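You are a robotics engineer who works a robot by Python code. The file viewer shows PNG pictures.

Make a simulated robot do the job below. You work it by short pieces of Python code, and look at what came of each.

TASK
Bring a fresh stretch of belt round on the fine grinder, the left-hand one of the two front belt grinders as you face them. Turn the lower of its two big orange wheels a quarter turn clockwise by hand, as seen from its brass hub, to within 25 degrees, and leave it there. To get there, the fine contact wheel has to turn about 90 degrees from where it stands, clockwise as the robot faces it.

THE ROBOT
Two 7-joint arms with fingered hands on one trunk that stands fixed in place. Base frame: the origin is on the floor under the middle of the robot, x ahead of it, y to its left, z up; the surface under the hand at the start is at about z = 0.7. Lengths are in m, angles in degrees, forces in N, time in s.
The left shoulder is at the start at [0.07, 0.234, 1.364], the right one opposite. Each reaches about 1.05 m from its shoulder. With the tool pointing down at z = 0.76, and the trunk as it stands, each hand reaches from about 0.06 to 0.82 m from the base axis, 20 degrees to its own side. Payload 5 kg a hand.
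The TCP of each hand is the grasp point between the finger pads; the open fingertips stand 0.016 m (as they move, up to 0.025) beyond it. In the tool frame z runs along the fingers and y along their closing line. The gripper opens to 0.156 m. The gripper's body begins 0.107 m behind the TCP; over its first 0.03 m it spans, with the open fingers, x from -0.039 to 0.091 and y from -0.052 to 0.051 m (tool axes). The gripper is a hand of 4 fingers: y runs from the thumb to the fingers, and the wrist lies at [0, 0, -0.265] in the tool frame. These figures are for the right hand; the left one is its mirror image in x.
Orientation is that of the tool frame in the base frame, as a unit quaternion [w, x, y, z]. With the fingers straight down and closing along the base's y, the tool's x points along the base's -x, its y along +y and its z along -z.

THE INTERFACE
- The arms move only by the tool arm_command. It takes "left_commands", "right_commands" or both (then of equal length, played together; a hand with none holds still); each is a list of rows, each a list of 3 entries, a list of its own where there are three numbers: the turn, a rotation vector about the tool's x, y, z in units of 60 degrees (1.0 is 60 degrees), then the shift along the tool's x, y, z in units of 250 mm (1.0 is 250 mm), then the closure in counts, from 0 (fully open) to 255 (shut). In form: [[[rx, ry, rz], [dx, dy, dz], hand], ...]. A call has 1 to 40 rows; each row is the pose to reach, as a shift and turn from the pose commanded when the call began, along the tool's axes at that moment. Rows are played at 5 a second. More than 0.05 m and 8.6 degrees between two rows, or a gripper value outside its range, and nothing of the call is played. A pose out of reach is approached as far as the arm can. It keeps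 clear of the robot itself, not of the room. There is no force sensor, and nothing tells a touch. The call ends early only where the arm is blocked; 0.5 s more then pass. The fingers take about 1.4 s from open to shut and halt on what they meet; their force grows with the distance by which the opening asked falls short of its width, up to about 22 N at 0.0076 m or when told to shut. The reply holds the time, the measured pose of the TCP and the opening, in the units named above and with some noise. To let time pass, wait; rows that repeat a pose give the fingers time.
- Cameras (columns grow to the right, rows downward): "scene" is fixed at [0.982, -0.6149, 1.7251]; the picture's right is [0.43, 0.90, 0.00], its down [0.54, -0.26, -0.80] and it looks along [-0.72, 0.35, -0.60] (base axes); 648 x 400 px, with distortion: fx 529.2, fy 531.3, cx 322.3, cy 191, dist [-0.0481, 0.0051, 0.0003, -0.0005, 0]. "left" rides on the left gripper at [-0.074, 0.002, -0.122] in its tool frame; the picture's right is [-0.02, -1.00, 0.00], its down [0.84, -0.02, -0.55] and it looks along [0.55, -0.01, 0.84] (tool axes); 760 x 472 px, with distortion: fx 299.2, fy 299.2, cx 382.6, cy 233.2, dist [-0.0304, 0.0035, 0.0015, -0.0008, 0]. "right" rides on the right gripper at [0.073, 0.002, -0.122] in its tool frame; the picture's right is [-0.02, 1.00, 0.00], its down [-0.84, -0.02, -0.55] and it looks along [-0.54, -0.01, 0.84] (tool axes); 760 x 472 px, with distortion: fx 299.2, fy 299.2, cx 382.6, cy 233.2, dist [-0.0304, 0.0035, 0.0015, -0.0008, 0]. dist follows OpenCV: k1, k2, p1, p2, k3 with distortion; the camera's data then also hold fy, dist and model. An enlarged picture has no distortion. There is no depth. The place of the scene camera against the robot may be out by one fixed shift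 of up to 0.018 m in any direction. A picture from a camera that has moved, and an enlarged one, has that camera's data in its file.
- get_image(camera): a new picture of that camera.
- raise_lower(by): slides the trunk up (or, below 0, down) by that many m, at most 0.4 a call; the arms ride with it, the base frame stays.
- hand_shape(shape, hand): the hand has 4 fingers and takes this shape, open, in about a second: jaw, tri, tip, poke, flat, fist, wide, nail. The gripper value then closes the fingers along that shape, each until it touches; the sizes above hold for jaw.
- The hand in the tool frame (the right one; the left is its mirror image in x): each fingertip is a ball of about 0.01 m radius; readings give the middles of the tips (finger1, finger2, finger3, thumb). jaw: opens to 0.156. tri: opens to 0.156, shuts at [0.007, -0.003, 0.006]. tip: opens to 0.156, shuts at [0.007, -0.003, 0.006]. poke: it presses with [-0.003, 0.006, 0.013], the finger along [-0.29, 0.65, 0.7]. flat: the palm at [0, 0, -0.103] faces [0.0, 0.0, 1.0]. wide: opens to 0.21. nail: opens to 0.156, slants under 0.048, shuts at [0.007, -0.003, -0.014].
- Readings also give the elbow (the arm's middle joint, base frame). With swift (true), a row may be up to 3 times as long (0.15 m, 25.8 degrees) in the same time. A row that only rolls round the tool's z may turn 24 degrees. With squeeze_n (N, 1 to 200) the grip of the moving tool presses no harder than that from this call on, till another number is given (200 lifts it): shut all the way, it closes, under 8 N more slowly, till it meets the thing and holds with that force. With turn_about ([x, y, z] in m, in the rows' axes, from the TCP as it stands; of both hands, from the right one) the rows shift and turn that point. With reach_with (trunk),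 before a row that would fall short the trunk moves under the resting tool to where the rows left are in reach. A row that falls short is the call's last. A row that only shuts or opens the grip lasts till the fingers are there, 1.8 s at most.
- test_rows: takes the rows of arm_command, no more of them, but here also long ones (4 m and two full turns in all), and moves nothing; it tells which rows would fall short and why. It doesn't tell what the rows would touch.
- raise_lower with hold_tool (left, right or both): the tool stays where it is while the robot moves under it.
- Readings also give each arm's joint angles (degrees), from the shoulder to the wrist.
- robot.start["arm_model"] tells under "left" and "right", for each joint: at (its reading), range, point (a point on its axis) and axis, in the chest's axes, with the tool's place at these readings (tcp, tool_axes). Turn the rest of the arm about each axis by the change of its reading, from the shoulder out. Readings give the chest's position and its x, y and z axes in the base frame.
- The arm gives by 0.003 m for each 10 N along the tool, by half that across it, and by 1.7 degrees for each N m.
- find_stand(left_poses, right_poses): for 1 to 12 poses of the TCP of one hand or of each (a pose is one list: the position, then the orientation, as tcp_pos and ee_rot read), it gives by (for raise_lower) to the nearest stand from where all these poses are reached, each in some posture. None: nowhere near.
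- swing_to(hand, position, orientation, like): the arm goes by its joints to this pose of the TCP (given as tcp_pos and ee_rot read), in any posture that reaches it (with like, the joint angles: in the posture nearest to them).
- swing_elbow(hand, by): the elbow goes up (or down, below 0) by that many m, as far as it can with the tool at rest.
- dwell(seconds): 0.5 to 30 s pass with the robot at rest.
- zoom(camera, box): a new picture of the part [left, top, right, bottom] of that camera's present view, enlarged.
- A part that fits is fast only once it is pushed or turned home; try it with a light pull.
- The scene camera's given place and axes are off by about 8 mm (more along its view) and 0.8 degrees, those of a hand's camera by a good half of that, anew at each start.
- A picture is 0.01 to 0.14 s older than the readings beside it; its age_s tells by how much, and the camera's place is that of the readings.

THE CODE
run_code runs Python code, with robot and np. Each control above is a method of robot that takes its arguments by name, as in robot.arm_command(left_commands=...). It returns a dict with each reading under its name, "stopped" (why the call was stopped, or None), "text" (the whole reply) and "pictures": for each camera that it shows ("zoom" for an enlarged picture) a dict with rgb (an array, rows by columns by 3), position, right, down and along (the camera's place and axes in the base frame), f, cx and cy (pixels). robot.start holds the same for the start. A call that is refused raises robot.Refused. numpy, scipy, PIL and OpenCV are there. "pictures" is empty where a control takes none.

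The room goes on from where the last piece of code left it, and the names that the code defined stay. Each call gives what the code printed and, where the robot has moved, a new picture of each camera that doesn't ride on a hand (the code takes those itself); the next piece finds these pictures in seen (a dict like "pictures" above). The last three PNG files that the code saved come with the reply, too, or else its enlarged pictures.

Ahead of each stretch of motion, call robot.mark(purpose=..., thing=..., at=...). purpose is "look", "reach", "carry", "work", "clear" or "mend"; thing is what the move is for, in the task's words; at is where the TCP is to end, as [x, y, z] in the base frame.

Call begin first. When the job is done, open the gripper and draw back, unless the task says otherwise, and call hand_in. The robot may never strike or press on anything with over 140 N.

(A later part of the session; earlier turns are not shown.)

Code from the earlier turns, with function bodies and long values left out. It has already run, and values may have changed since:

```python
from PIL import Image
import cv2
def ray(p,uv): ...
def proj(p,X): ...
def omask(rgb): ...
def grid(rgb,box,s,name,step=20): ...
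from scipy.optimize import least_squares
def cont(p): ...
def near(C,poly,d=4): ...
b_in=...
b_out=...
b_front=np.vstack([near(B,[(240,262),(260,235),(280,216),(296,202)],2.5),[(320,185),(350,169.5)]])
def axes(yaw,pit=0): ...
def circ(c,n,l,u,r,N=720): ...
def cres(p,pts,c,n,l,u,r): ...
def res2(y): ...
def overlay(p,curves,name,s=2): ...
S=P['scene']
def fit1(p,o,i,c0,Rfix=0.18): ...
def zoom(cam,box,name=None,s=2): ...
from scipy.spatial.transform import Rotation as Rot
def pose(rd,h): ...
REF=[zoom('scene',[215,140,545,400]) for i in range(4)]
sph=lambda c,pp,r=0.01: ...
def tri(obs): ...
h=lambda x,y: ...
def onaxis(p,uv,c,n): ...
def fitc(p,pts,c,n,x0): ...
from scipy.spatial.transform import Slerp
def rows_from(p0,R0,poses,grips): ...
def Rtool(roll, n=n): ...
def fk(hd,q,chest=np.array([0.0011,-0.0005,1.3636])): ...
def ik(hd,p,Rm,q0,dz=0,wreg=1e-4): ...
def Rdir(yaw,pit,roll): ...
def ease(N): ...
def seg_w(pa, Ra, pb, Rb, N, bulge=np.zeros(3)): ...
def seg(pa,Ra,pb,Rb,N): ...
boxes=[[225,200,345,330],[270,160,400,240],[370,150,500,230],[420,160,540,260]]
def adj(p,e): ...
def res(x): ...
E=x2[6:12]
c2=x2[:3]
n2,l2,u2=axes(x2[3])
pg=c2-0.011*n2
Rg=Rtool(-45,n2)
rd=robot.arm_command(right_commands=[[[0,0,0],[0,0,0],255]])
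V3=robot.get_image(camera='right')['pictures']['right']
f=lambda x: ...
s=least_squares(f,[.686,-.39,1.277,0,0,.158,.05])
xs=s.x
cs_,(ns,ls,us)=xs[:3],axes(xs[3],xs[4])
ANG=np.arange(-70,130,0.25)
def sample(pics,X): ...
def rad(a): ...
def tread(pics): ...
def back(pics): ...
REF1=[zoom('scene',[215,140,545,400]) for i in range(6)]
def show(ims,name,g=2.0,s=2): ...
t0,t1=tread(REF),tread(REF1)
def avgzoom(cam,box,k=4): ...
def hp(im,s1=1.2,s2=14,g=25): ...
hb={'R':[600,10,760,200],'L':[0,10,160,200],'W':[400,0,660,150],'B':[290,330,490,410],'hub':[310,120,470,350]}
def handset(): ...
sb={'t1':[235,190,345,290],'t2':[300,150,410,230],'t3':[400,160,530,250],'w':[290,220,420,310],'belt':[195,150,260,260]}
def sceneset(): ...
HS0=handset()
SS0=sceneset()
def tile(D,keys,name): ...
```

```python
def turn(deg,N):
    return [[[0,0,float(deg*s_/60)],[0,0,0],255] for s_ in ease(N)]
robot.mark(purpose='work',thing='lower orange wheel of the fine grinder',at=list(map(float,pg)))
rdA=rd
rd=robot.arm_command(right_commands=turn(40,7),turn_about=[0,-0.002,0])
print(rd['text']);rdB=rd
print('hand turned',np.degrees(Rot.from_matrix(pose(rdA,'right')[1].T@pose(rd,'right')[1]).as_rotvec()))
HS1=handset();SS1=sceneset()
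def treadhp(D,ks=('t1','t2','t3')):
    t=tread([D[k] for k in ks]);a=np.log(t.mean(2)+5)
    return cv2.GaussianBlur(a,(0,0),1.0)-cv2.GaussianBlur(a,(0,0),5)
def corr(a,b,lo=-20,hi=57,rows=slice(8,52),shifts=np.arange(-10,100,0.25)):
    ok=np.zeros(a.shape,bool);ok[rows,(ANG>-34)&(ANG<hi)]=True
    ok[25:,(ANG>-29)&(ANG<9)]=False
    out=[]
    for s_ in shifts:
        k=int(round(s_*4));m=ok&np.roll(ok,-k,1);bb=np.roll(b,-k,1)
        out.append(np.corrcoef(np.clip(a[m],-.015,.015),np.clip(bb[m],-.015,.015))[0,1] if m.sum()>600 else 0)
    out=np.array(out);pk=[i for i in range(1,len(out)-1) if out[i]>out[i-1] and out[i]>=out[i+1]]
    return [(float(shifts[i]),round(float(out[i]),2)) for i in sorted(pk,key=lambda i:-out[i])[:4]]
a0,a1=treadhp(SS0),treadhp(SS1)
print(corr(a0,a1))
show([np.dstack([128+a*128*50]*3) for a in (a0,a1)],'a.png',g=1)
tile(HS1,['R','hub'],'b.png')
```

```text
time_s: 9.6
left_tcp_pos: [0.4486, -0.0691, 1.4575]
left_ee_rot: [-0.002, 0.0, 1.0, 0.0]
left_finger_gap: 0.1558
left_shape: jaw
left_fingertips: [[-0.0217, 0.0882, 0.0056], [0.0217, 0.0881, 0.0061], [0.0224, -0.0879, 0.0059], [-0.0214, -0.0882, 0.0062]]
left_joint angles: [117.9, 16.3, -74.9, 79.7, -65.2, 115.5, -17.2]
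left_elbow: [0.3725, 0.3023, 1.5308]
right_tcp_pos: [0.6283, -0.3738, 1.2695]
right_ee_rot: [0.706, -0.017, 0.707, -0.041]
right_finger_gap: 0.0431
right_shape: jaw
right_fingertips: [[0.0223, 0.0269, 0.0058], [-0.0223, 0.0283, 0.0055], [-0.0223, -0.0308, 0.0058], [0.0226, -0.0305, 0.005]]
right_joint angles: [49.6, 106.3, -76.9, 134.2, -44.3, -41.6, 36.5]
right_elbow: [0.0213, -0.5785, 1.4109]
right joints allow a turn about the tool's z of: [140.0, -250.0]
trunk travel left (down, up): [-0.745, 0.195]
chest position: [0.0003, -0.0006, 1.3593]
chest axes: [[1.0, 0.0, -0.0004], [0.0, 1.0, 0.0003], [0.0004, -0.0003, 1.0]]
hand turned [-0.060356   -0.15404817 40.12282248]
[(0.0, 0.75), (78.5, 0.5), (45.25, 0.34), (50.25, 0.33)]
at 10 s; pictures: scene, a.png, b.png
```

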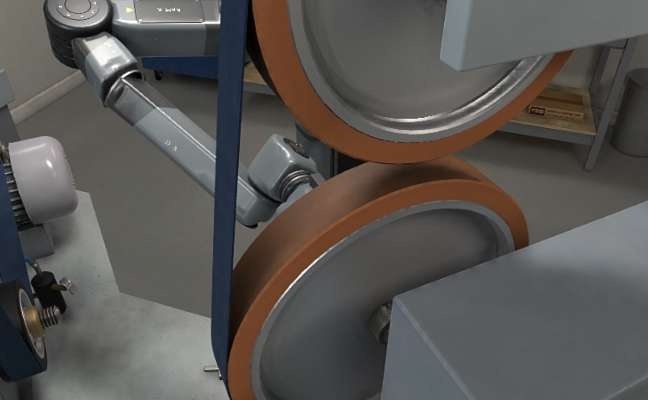

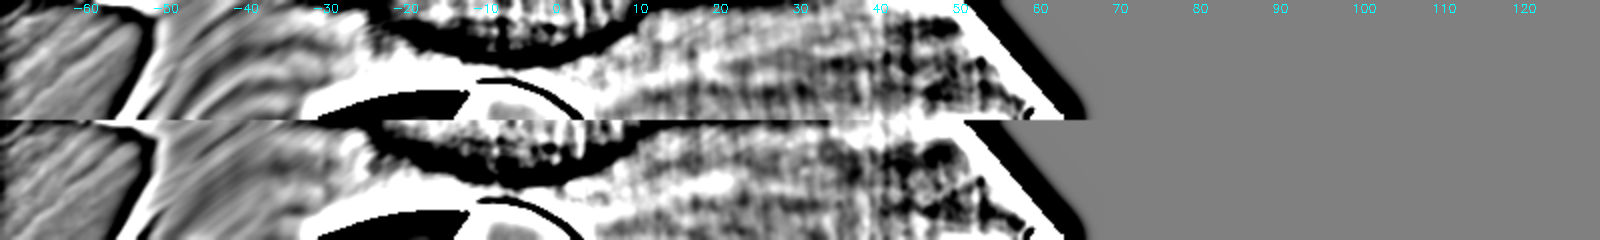

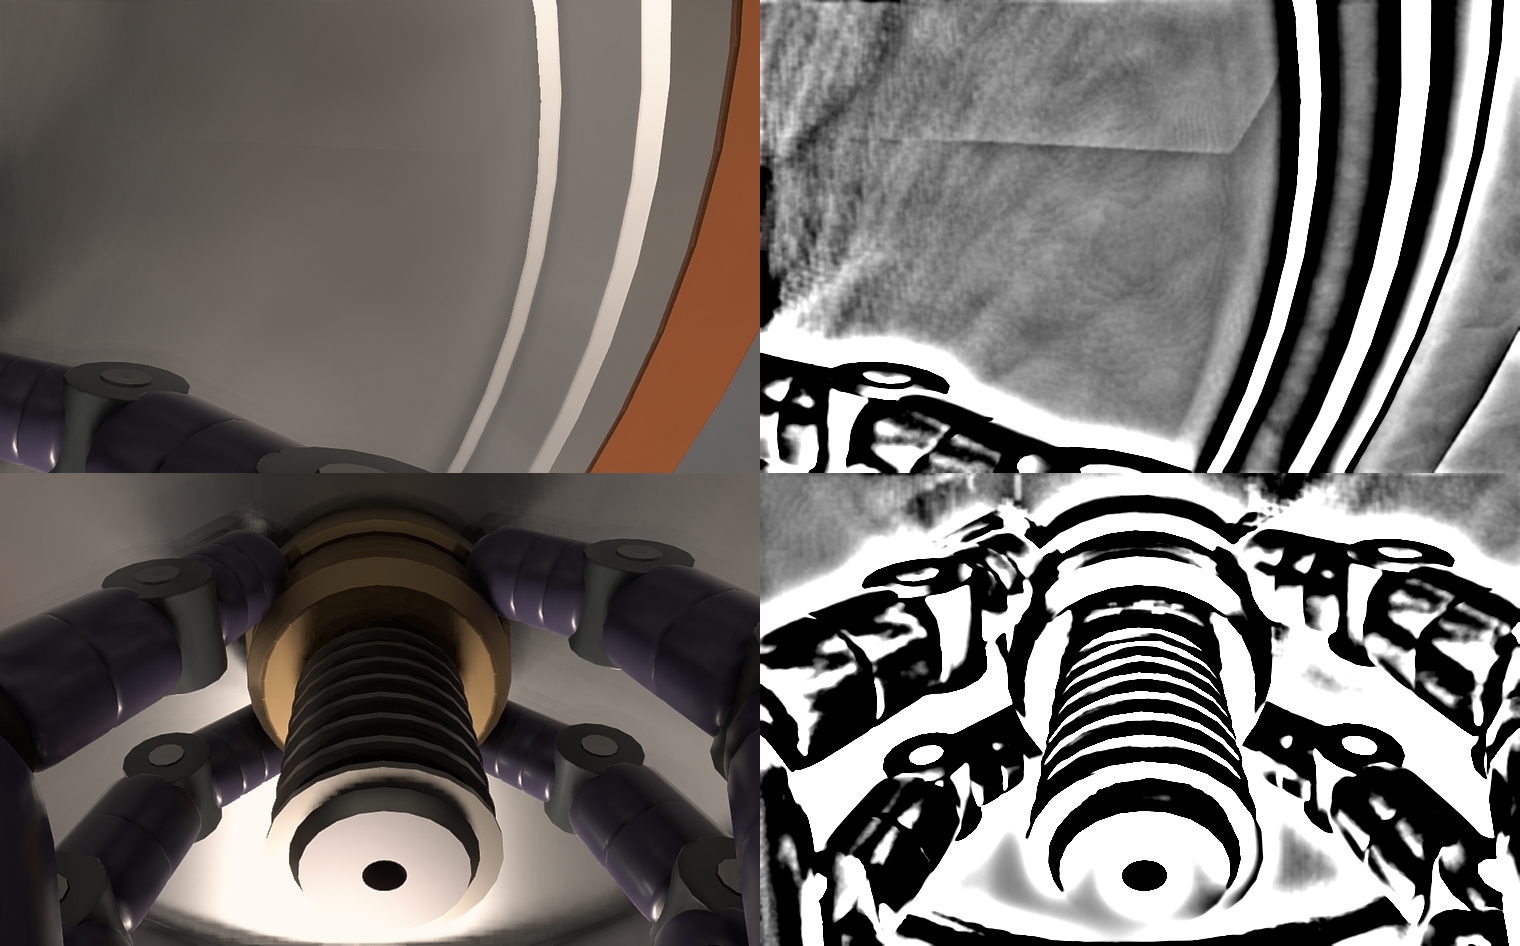

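```python
def ringscene(D,ks=('t1','t2','t3','w')):
    r_=np.linspace(0.173,0.161,24)
    return sample([D[k] for k in ks],cs_+r_[:,None,None]*rad(ANG)[None])
def hp1(t,s1=1.0,s2=12):
    a=np.log(t.mean(2)+5);d=cv2.GaussianBlur(a,(0,0),s1)-cv2.GaussianBlur(a,(0,0),sigmaX=s2,sigmaY=s1);return d
def corr2(a,b,ok,shifts,step=.25,clip=.01):
    out=[]
    for s_ in shifts:
        k=int(round(s_/step));m=ok&np.roll(ok,-k,1);bb=np.roll(b,-k,1)
        out.append(np.corrcoef(np.clip(a[m],-clip,clip),np.clip(bb[m],-clip,clip))[0,1] if m.sum()>800 else 0)
    out=np.array(out);pk=[i for i in range(1,len(out)-1) if out[i]>out[i-1] and out[i]>=out[i+1]]
    return [(float(shifts[i]),round(float(out[i]),2)) for i in sorted(pk,key=lambda i:-out[i])[:4]]
r0,r1=hp1(ringscene(SS0)),hp1(ringscene(SS1))
okr=np.zeros(r0.shape,bool);okr[2:-2,(ANG>-60)&(ANG<62)]=True
print('back side of rim',corr2(r0,r1,okr,np.arange(-10,100,.25)))
b0,b1=hp1(tread([SS0[k] for k in ('t1','t2','t3')]),3,40),hp1(tread([SS1[k] for k in ('t1','t2','t3')]),3,40)
def chroma(D):
    t=tread([D[k] for k in ('t1','t2','t3')]);return cv2.GaussianBlur(np.log((t[...,0]+3)/(t[...,1]+3)),(0,0),1.5)
ch0,ch1=chroma(SS0),chroma(SS1)
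show([np.dstack([128+a*128*120]*3) for a in (r0,r1)]+[np.dstack([(a-.2)*600]*3) for a in (ch0,ch1)]+[np.dstack([128+(ch1-ch0)*2000]*3)],'a.png',g=1)
# front rim in wheel-fixed coordinates, from the hand camera
def front(D,ks,rs=np.linspace(0.176,0.135,120),A=np.arange(0,360,.25)):
    a=np.radians(A);X=c2+rs[:,None,None]*(np.cos(a)[:,None]*u2-np.sin(a)[:,None]*l2)[None]
    return sample([adj(D[k],E) for k in ks],X)
f0,f1=front(HS0,['R','L']),front(HS1,['R','L'])
Image.fromarray(np.vstack([np.clip(f0*1.5,0,255),np.clip(f1*1.5,0,255),np.dstack([np.clip(128+hp1(f0,1,8)*128*80,0,255)]*3),np.dstack([np.clip(128+hp1(f1,1,8)*128*80,0,255)]*3)]).astype(np.uint8)).save('b.png')
```

```text
back side of rim [(0.0, 0.77), (40.5, 0.22), (65.5, 0.21), (78.25, 0.21)]
at 10 s; pictures: a.png, b.png
```

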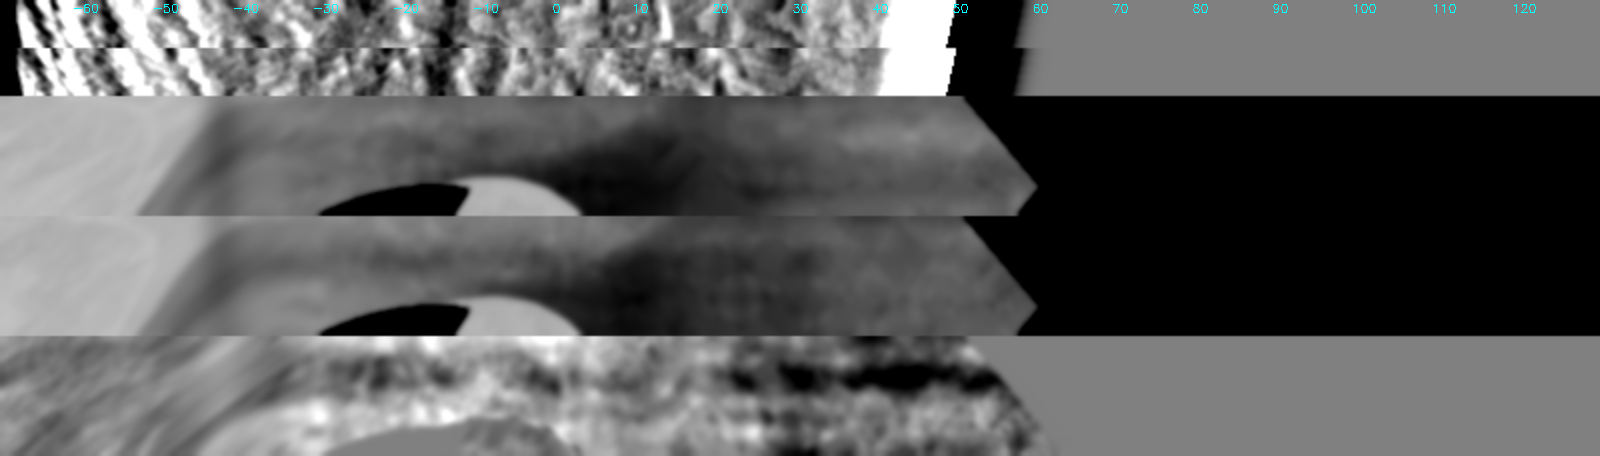

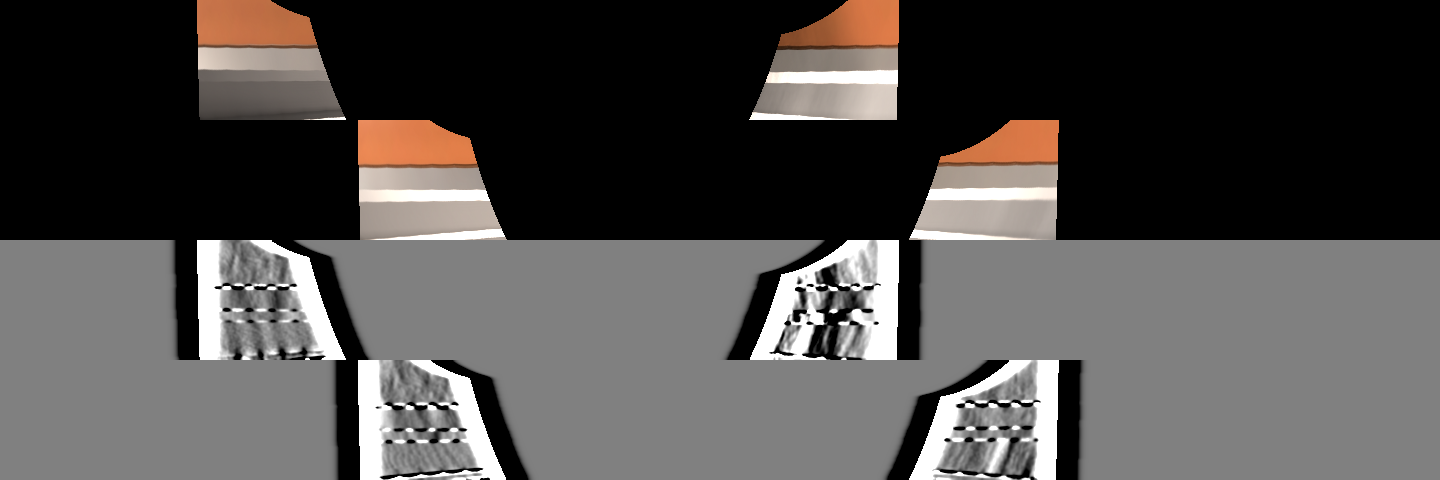

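```python
def dcorr(a,b,ok,shifts=np.arange(5,75,.25),clip=.02):
    D=np.clip(b-a,-clip,clip);return corr2(D,-D,ok,shifts,clip=1)
def hpx(a,s1,s2): return cv2.GaussianBlur(a,(0,0),s1)-cv2.GaussianBlur(a,(0,0),sigmaX=s2,sigmaY=s1)
okr=np.zeros(r0.shape,bool);okr[2:-2,(ANG>-45)&(ANG<36)]=True
print('rim',corr2(r0,r1,okr,np.arange(5,60,.25)),dcorr(r0,r1,okr,np.arange(5,60,.25)))
okt=np.zeros(ch0.shape,bool);okt[4:56,(ANG>-34)&(ANG<50)]=True;okt[34:,(ANG>-35)&(ANG<8)]=False
for s1,s2 in ((1,8),(1.5,16),(2,30)):
    print('tread chroma',dcorr(hpx(ch0,s1,s2),hpx(ch1,s1,s2),okt,np.arange(8,65,.25)))
    L0,L1=[np.log(tread([D[k] for k in ('t1','t2','t3')])[...,0]+3) for D in (SS0,SS1)]
    print('tread red',dcorr(hpx(L0,s1,s2),hpx(L1,s1,s2),okt,np.arange(8,65,.25)))
g0,g1=hp1(f0,1,8),hp1(f1,1,8)
def fc(g0,g1,cols,rows):
    out=[];sh=np.arange(20,60,.25)
    for s_ in sh:
        k=int(round(s_*4));out.append(np.corrcoef(np.clip(g0[rows,cols[0]:cols[1]],-.03,.03).ravel(),np.clip(g1[rows,cols[0]+k:cols[1]+k],-.03,.03).ravel())[0,1])
    out=np.nan_to_num(out);pk=[i for i in range(1,len(out)-1) if out[i]>out[i-1] and out[i]>=out[i+1]]
    return [(float(sh[i]),round(float(out[i]),2)) for i in sorted(pk,key=lambda i:-out[i])[:4]]
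print('front orange',fc(g0,g1,(225,285),slice(18,42)),'facets',fc(g0,g1,(225,290),slice(42,52)))
```

```text
rim [(40.25, 0.54), (53.5, 0.26), (50.25, 0.11), (57.25, 0.09)] [(40.0, 0.44), (59.25, 0.31), (49.5, 0.17), (7.25, 0.11)]
tread chroma [(40.0, 0.57), (61.75, 0.35), (48.5, 0.23), (18.25, 0.16)]
tread red [(40.0, 0.3), (54.25, 0.15), (50.75, 0.14), (12.5, 0.13)]
tread chroma [(39.75, 0.65), (61.5, 0.39), (27.0, 0.2), (49.25, 0.14)]
tread red [(40.25, 0.33), (54.25, 0.22), (29.5, 0.12), (50.75, 0.12)]
tread chroma [(39.75, 0.66), (61.25, 0.31), (26.75, 0.2), (54.25, 0.09)]
tread red [(54.5, 0.34), (40.25, 0.31), (12.25, 0.23), (30.0, 0.21)]
front orange [(40.0, 0.59), (49.0, 0.5), (25.25, 0.31), (58.25, 0.15)] facets [(40.25, 0.7), (45.75, 0.46), (34.75, 0.41), (51.25, 0.27)]
at 10 s; pictures: none, as the robot has not moved
```

```python
robot.mark(purpose='work',thing='lower orange wheel of the fine grinder',at=list(map(float,pg)))
rd=robot.arm_command(right_commands=turn(50,9),turn_about=[0,-0.002,0])
print(rd['text']);rdC=rd
print('hand turned',np.degrees(Rot.from_matrix(pose(rdA,'right')[1].T@pose(rd,'right')[1]).as_rotvec()))
HS2=handset();SS2=sceneset()
r2=hp1(ringscene(SS2));ch2=chroma(SS2)
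print('rim',corr2(r1,r2,okr,np.arange(5,65,.25)))
print('tread',dcorr(hpx(ch1,1,8),hpx(ch2,1,8),okt,np.arange(8,65,.25)),dcorr(hpx(ch1,1.5,16),hpx(ch2,1.5,16),okt,np.arange(8,65,.25)))
g2=hp1(front(HS2,['R','L']),1,8)
def fc(g0,g1,cols,rows,sh):
    out=[]
    for s_ in sh:
        k=int(round(s_*4));out.append(np.corrcoef(np.clip(g0[rows,cols[0]:cols[1]],-.03,.03).ravel(),np.clip(g1[rows,cols[0]+k:cols[1]+k],-.03,.03).ravel())[0,1])
    out=np.nan_to_num(out);pk=[i for i in range(1,len(out)-1) if out[i]>out[i-1] and out[i]>=out[i+1]]
    return [(float(sh[i]),round(float(out[i]),2)) for i in sorted(pk,key=lambda i:-out[i])[:4]]
print('front total',fc(g0,g2,(225,285),slice(18,42),np.arange(75,105,.25)),fc(g0,g2,(225,290),slice(42,52),np.arange(75,105,.25)))
Image.fromarray(robot.get_image(camera='right')['pictures']['right']['rgb']).save('a.png')
```

```text
time_s: 11.8
left_tcp_pos: [0.4488, -0.0688, 1.4575]
left_ee_rot: [-0.002, 0.0, 1.0, 0.0]
left_finger_gap: 0.1558
left_shape: jaw
left_fingertips: [[-0.0217, 0.0882, 0.0056], [0.0217, 0.0881, 0.0061], [0.0224, -0.0879, 0.0059], [-0.0214, -0.0882, 0.0062]]
left_joint angles: [117.9, 16.3, -74.9, 79.7, -65.2, 115.5, -17.2]
left_elbow: [0.3725, 0.3023, 1.5308]
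right_tcp_pos: [0.6278, -0.375, 1.2712]
right_ee_rot: [0.657, 0.283, 0.649, 0.259]
right_finger_gap: 0.0431
right_shape: jaw
right_fingertips: [[0.0223, 0.0269, 0.0058], [-0.0223, 0.0283, 0.0055], [-0.0221, -0.0323, 0.0058], [0.0226, -0.0305, 0.005]]
right_joint angles: [56.4, 105.9, -82.9, 134.4, -43.6, -40.7, 84.1]
right_elbow: [0.0191, -0.581, 1.4014]
right joints allow a turn about the tool's z of: [90.0, -300.0]
trunk travel left (down, up): [-0.745, 0.195]
chest position: [0.0009, 0.0006, 1.3597]
chest axes: [[1.0, 0.0002, -0.0005], [-0.0002, 1.0, 0.0001], [0.0005, -0.0001, 1.0]]
hand turned [-2.03625251e-02  3.69070768e-02  8.98990213e+01]
rim [(50.75, 0.45), (58.0, 0.23), (43.5, 0.19), (25.0, 0.17)]
tread [(50.0, 0.53), (61.5, 0.25), (55.25, 0.2), (17.0, 0.13)] [(49.75, 0.46), (61.0, 0.24), (16.75, 0.14), (28.0, 0.08)]
front total [(98.25, 0.37), (77.0, 0.15), (80.75, 0.1), (89.5, 0.09)] [(89.75, 0.41), (95.25, 0.34), (100.75, 0.24), (84.25, 0.17)]
at 12 s; pictures: scene, a.png
```

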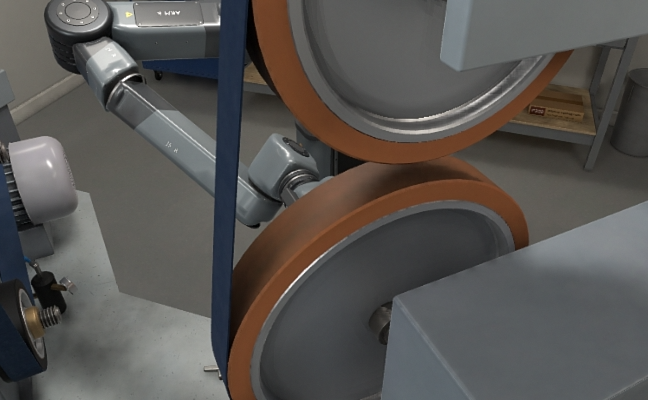

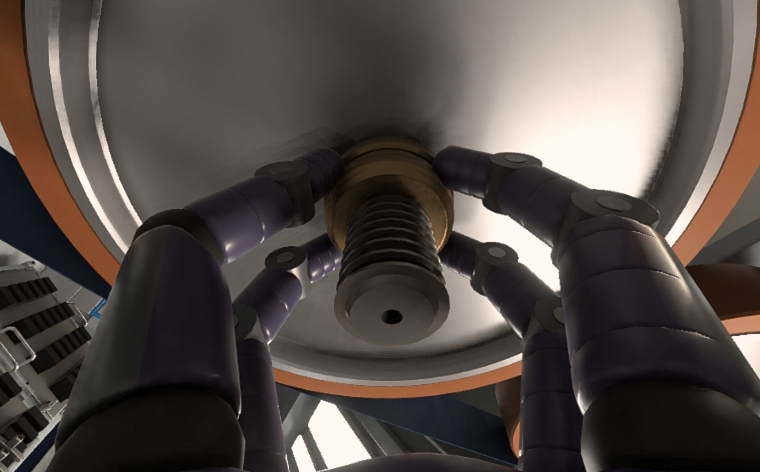

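```python
Rc=Rtool(45,n2);pc=pg+Rg@np.array([0,-.002,0])-Rc@np.array([0,-.002,0])
pe=np.array([0.45,-0.41,1.31]);Re=Rdir(24,38,45);pm=pc-0.11*n2
sl=Slerp([0,1],Rot.from_matrix([Rc,Re]));N=12
path4=[((1-t)**2*pc+2*t*(1-t)*pm+t*t*pe,sl(min(t,1)).as_matrix()) for t in ease(N)]
gr=np.clip(np.linspace(85,-60,N),0,255)
rows=[[[0,0,0],[0,0,0],100]]+rows_from(pc,Rc,path4,gr)
for (p_,R_),g in zip(path4,gr):
    y=0.088-0.078*g/255
    pts=np.array([[sx*.022,sy*(y+(0.035-y)*k),.006-.11*k] for sx in(-1,1) for sy in(-1,1) for k in np.linspace(0,1,8)])@R_.T+p_
    a=(pts-c2)@n2;rr=np.linalg.norm(pts-c2-a[:,None]*n2,axis=1)
    dst=np.hypot(np.maximum(rr-.019,0),np.maximum(-.069-a,0)).min()-.012
    print(p_.round(3),'stud clearance',dst.round(3),'depth',a.max().round(3),'wrist',np.linalg.norm(p_-.265*R_[:,2]-[.07,-.234,1.36]).round(3))
print(robot.test_rows(right_commands=rows)['text'])
```

```text
[ 0.616 -0.374  1.272] stud clearance 0.019 depth -0.015 wrist 0.323
[ 0.602 -0.374  1.273] stud clearance 0.023 depth -0.027 wrist 0.312
[ 0.585 -0.375  1.274] stud clearance 0.03 depth -0.042 wrist 0.301
[ 0.567 -0.376  1.275] stud clearance 0.04 depth -0.058 wrist 0.292
[ 0.547 -0.378  1.278] stud clearance 0.052 depth -0.075 wrist 0.286
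[ 0.528 -0.382  1.282] stud clearance 0.061 depth -0.091 wrist 0.286
[ 0.51  -0.386  1.286] stud clearance 0.071 depth -0.107 wrist 0.291
[ 0.493 -0.391  1.291] stud clearance 0.08 depth -0.122 wrist 0.299
[ 0.478 -0.396  1.297] stud clearance 0.089 depth -0.135 wrist 0.31
[ 0.466 -0.401  1.302] stud clearance 0.098 depth -0.145 wrist 0.322
[ 0.457 -0.406  1.306] stud clearance 0.105 depth -0.154 wrist 0.333
[ 0.45 -0.41  1.31] stud clearance 0.111 depth -0.16 wrist 0.342
every row is in reach
right fingertips at the last pose, as now bent (base frame): [[0.441, -0.375, 1.309], [0.471, -0.395, 1.334], [0.465, -0.444, 1.3], [0.434, -0.421, 1.277]]
at 12 s; pictures: scene
```

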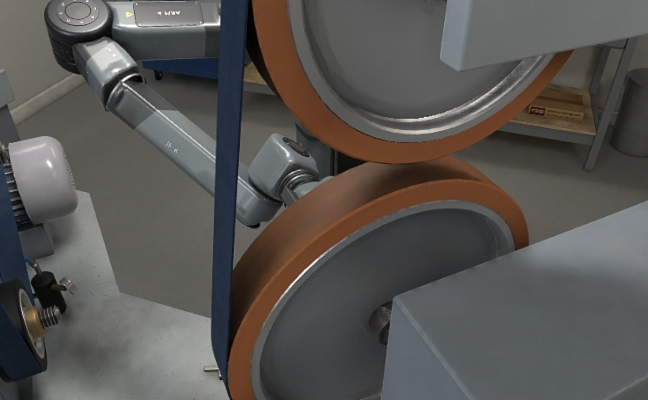

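```python
path4=[((1-t)**2*pc+2*t*(1-t)*pm+t*t*pe,sl(min(t**0.8,1)).as_matrix()) for t in ease(N)]
rows=[[[0,0,0],[0,0,0],100]]+rows_from(pc,Rc,path4,gr)
t=robot.test_rows(right_commands=rows)['text'];print(t)
assert t.startswith('every row')
robot.mark(purpose='clear',thing='lower orange wheel of the fine grinder',at=list(map(float,pe)))
rd=robot.arm_command(right_commands=rows);print(rd['text'])
SS3=sceneset();r3=hp1(ringscene(SS3));ch3=chroma(SS3)
print('since release',corr2(hpx(ch2,1,8),hpx(ch3,1,8),okt,np.arange(-20,20,.25)))
print('since the 40 degree stop: rim',corr2(r1,r3,okr,np.arange(5,65,.25)),'tread',dcorr(hpx(ch1,1,8),hpx(ch3,1,8),okt,np.arange(8,65,.25)))
Image.fromarray(robot.get_image(camera='right')['pictures']['right']['rgb'][::-1,::-1]).save('a.png')
Image.fromarray(robot.get_image(camera='left')['pictures']['left']['rgb']).save('b.png')
```

```text
every row is in reach
right fingertips at the last pose, as now bent (base frame): [[0.441, -0.375, 1.309], [0.471, -0.395, 1.334], [0.465, -0.444, 1.3], [0.434, -0.421, 1.277]]
time_s: 15.9
left_tcp_pos: [0.4473, -0.0691, 1.4577]
left_ee_rot: [-0.001, 0.0, 1.0, 0.0]
left_finger_gap: 0.1558
left_shape: jaw
left_fingertips: [[-0.0217, 0.0882, 0.0056], [0.0217, 0.0881, 0.0061], [0.0224, -0.0879, 0.0059], [-0.0214, -0.0882, 0.0062]]
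left_joint angles: [118.0, 16.1, -74.9, 79.4, -65.2, 115.7, -17.3]
left_elbow: [0.3697, 0.3008, 1.5274]
right_tcp_pos: [0.4487, -0.4096, 1.3098]
right_ee_rot: [0.363, 0.165, 0.883, 0.247]
right_finger_gap: 0.1558
right_shape: jaw
right_fingertips: [[0.0224, 0.0882, 0.0056], [-0.022, 0.0876, 0.0064], [-0.022, -0.0881, 0.0066], [0.0213, -0.0885, 0.0065]]
right_joint angles: [74.3, 139.6, -69.8, 133.0, -42.7, 45.3, 92.8]
right_elbow: [-0.1662, -0.4838, 1.4356]
right joints allow a turn about the tool's z of: [90.0, -280.0]
trunk travel left (down, up): [-0.745, 0.195]
chest position: [-0.0001, -0.0005, 1.3574]
chest axes: [[1.0, 0.0, 0.0], [0.0, 1.0, 0.0005], [0.0, -0.0005, 1.0]]
since release [(0.25, 0.94), (-19.25, 0.14), (-15.0, 0.08), (-6.25, 0.05)]
since the 40 degree stop: rim [(50.75, 0.51), (58.25, 0.32), (43.25, 0.21), (24.5, 0.13)] tread [(50.0, 0.55), (61.5, 0.27), (55.25, 0.12), (17.0, 0.11)]
at 16 s; pictures: scene, a.png, b.png
```

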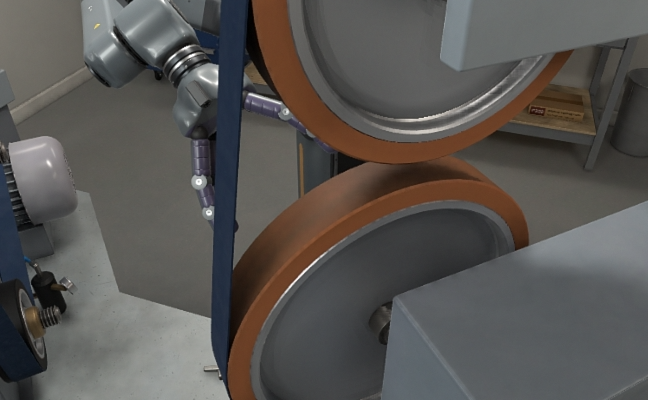

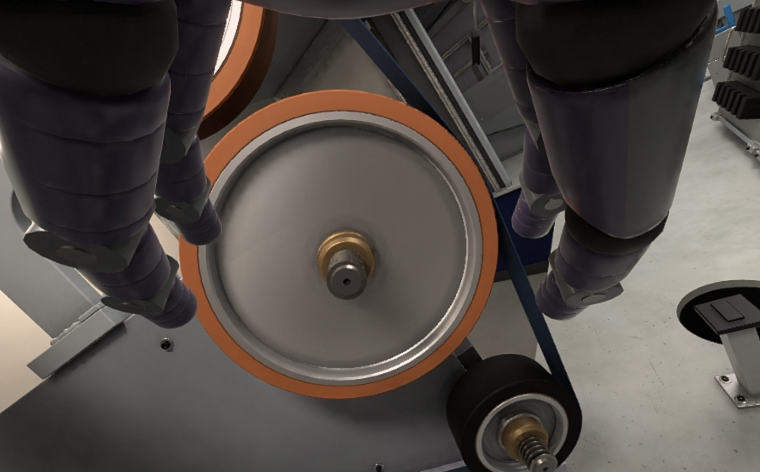

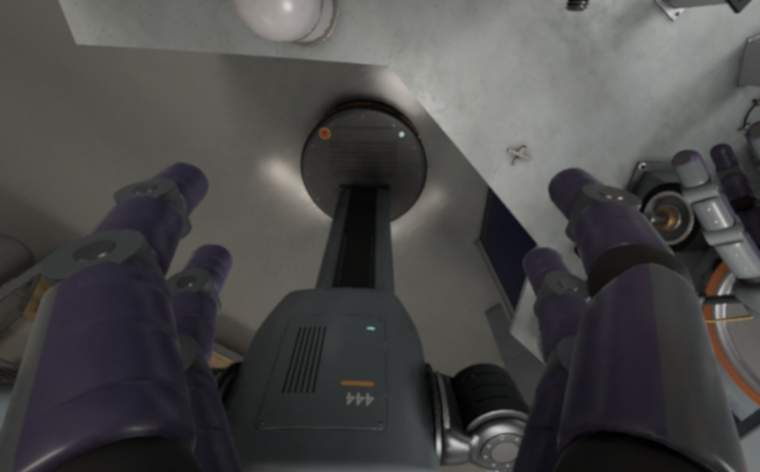

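Request:
hand_in()

```text
Handed in.
```

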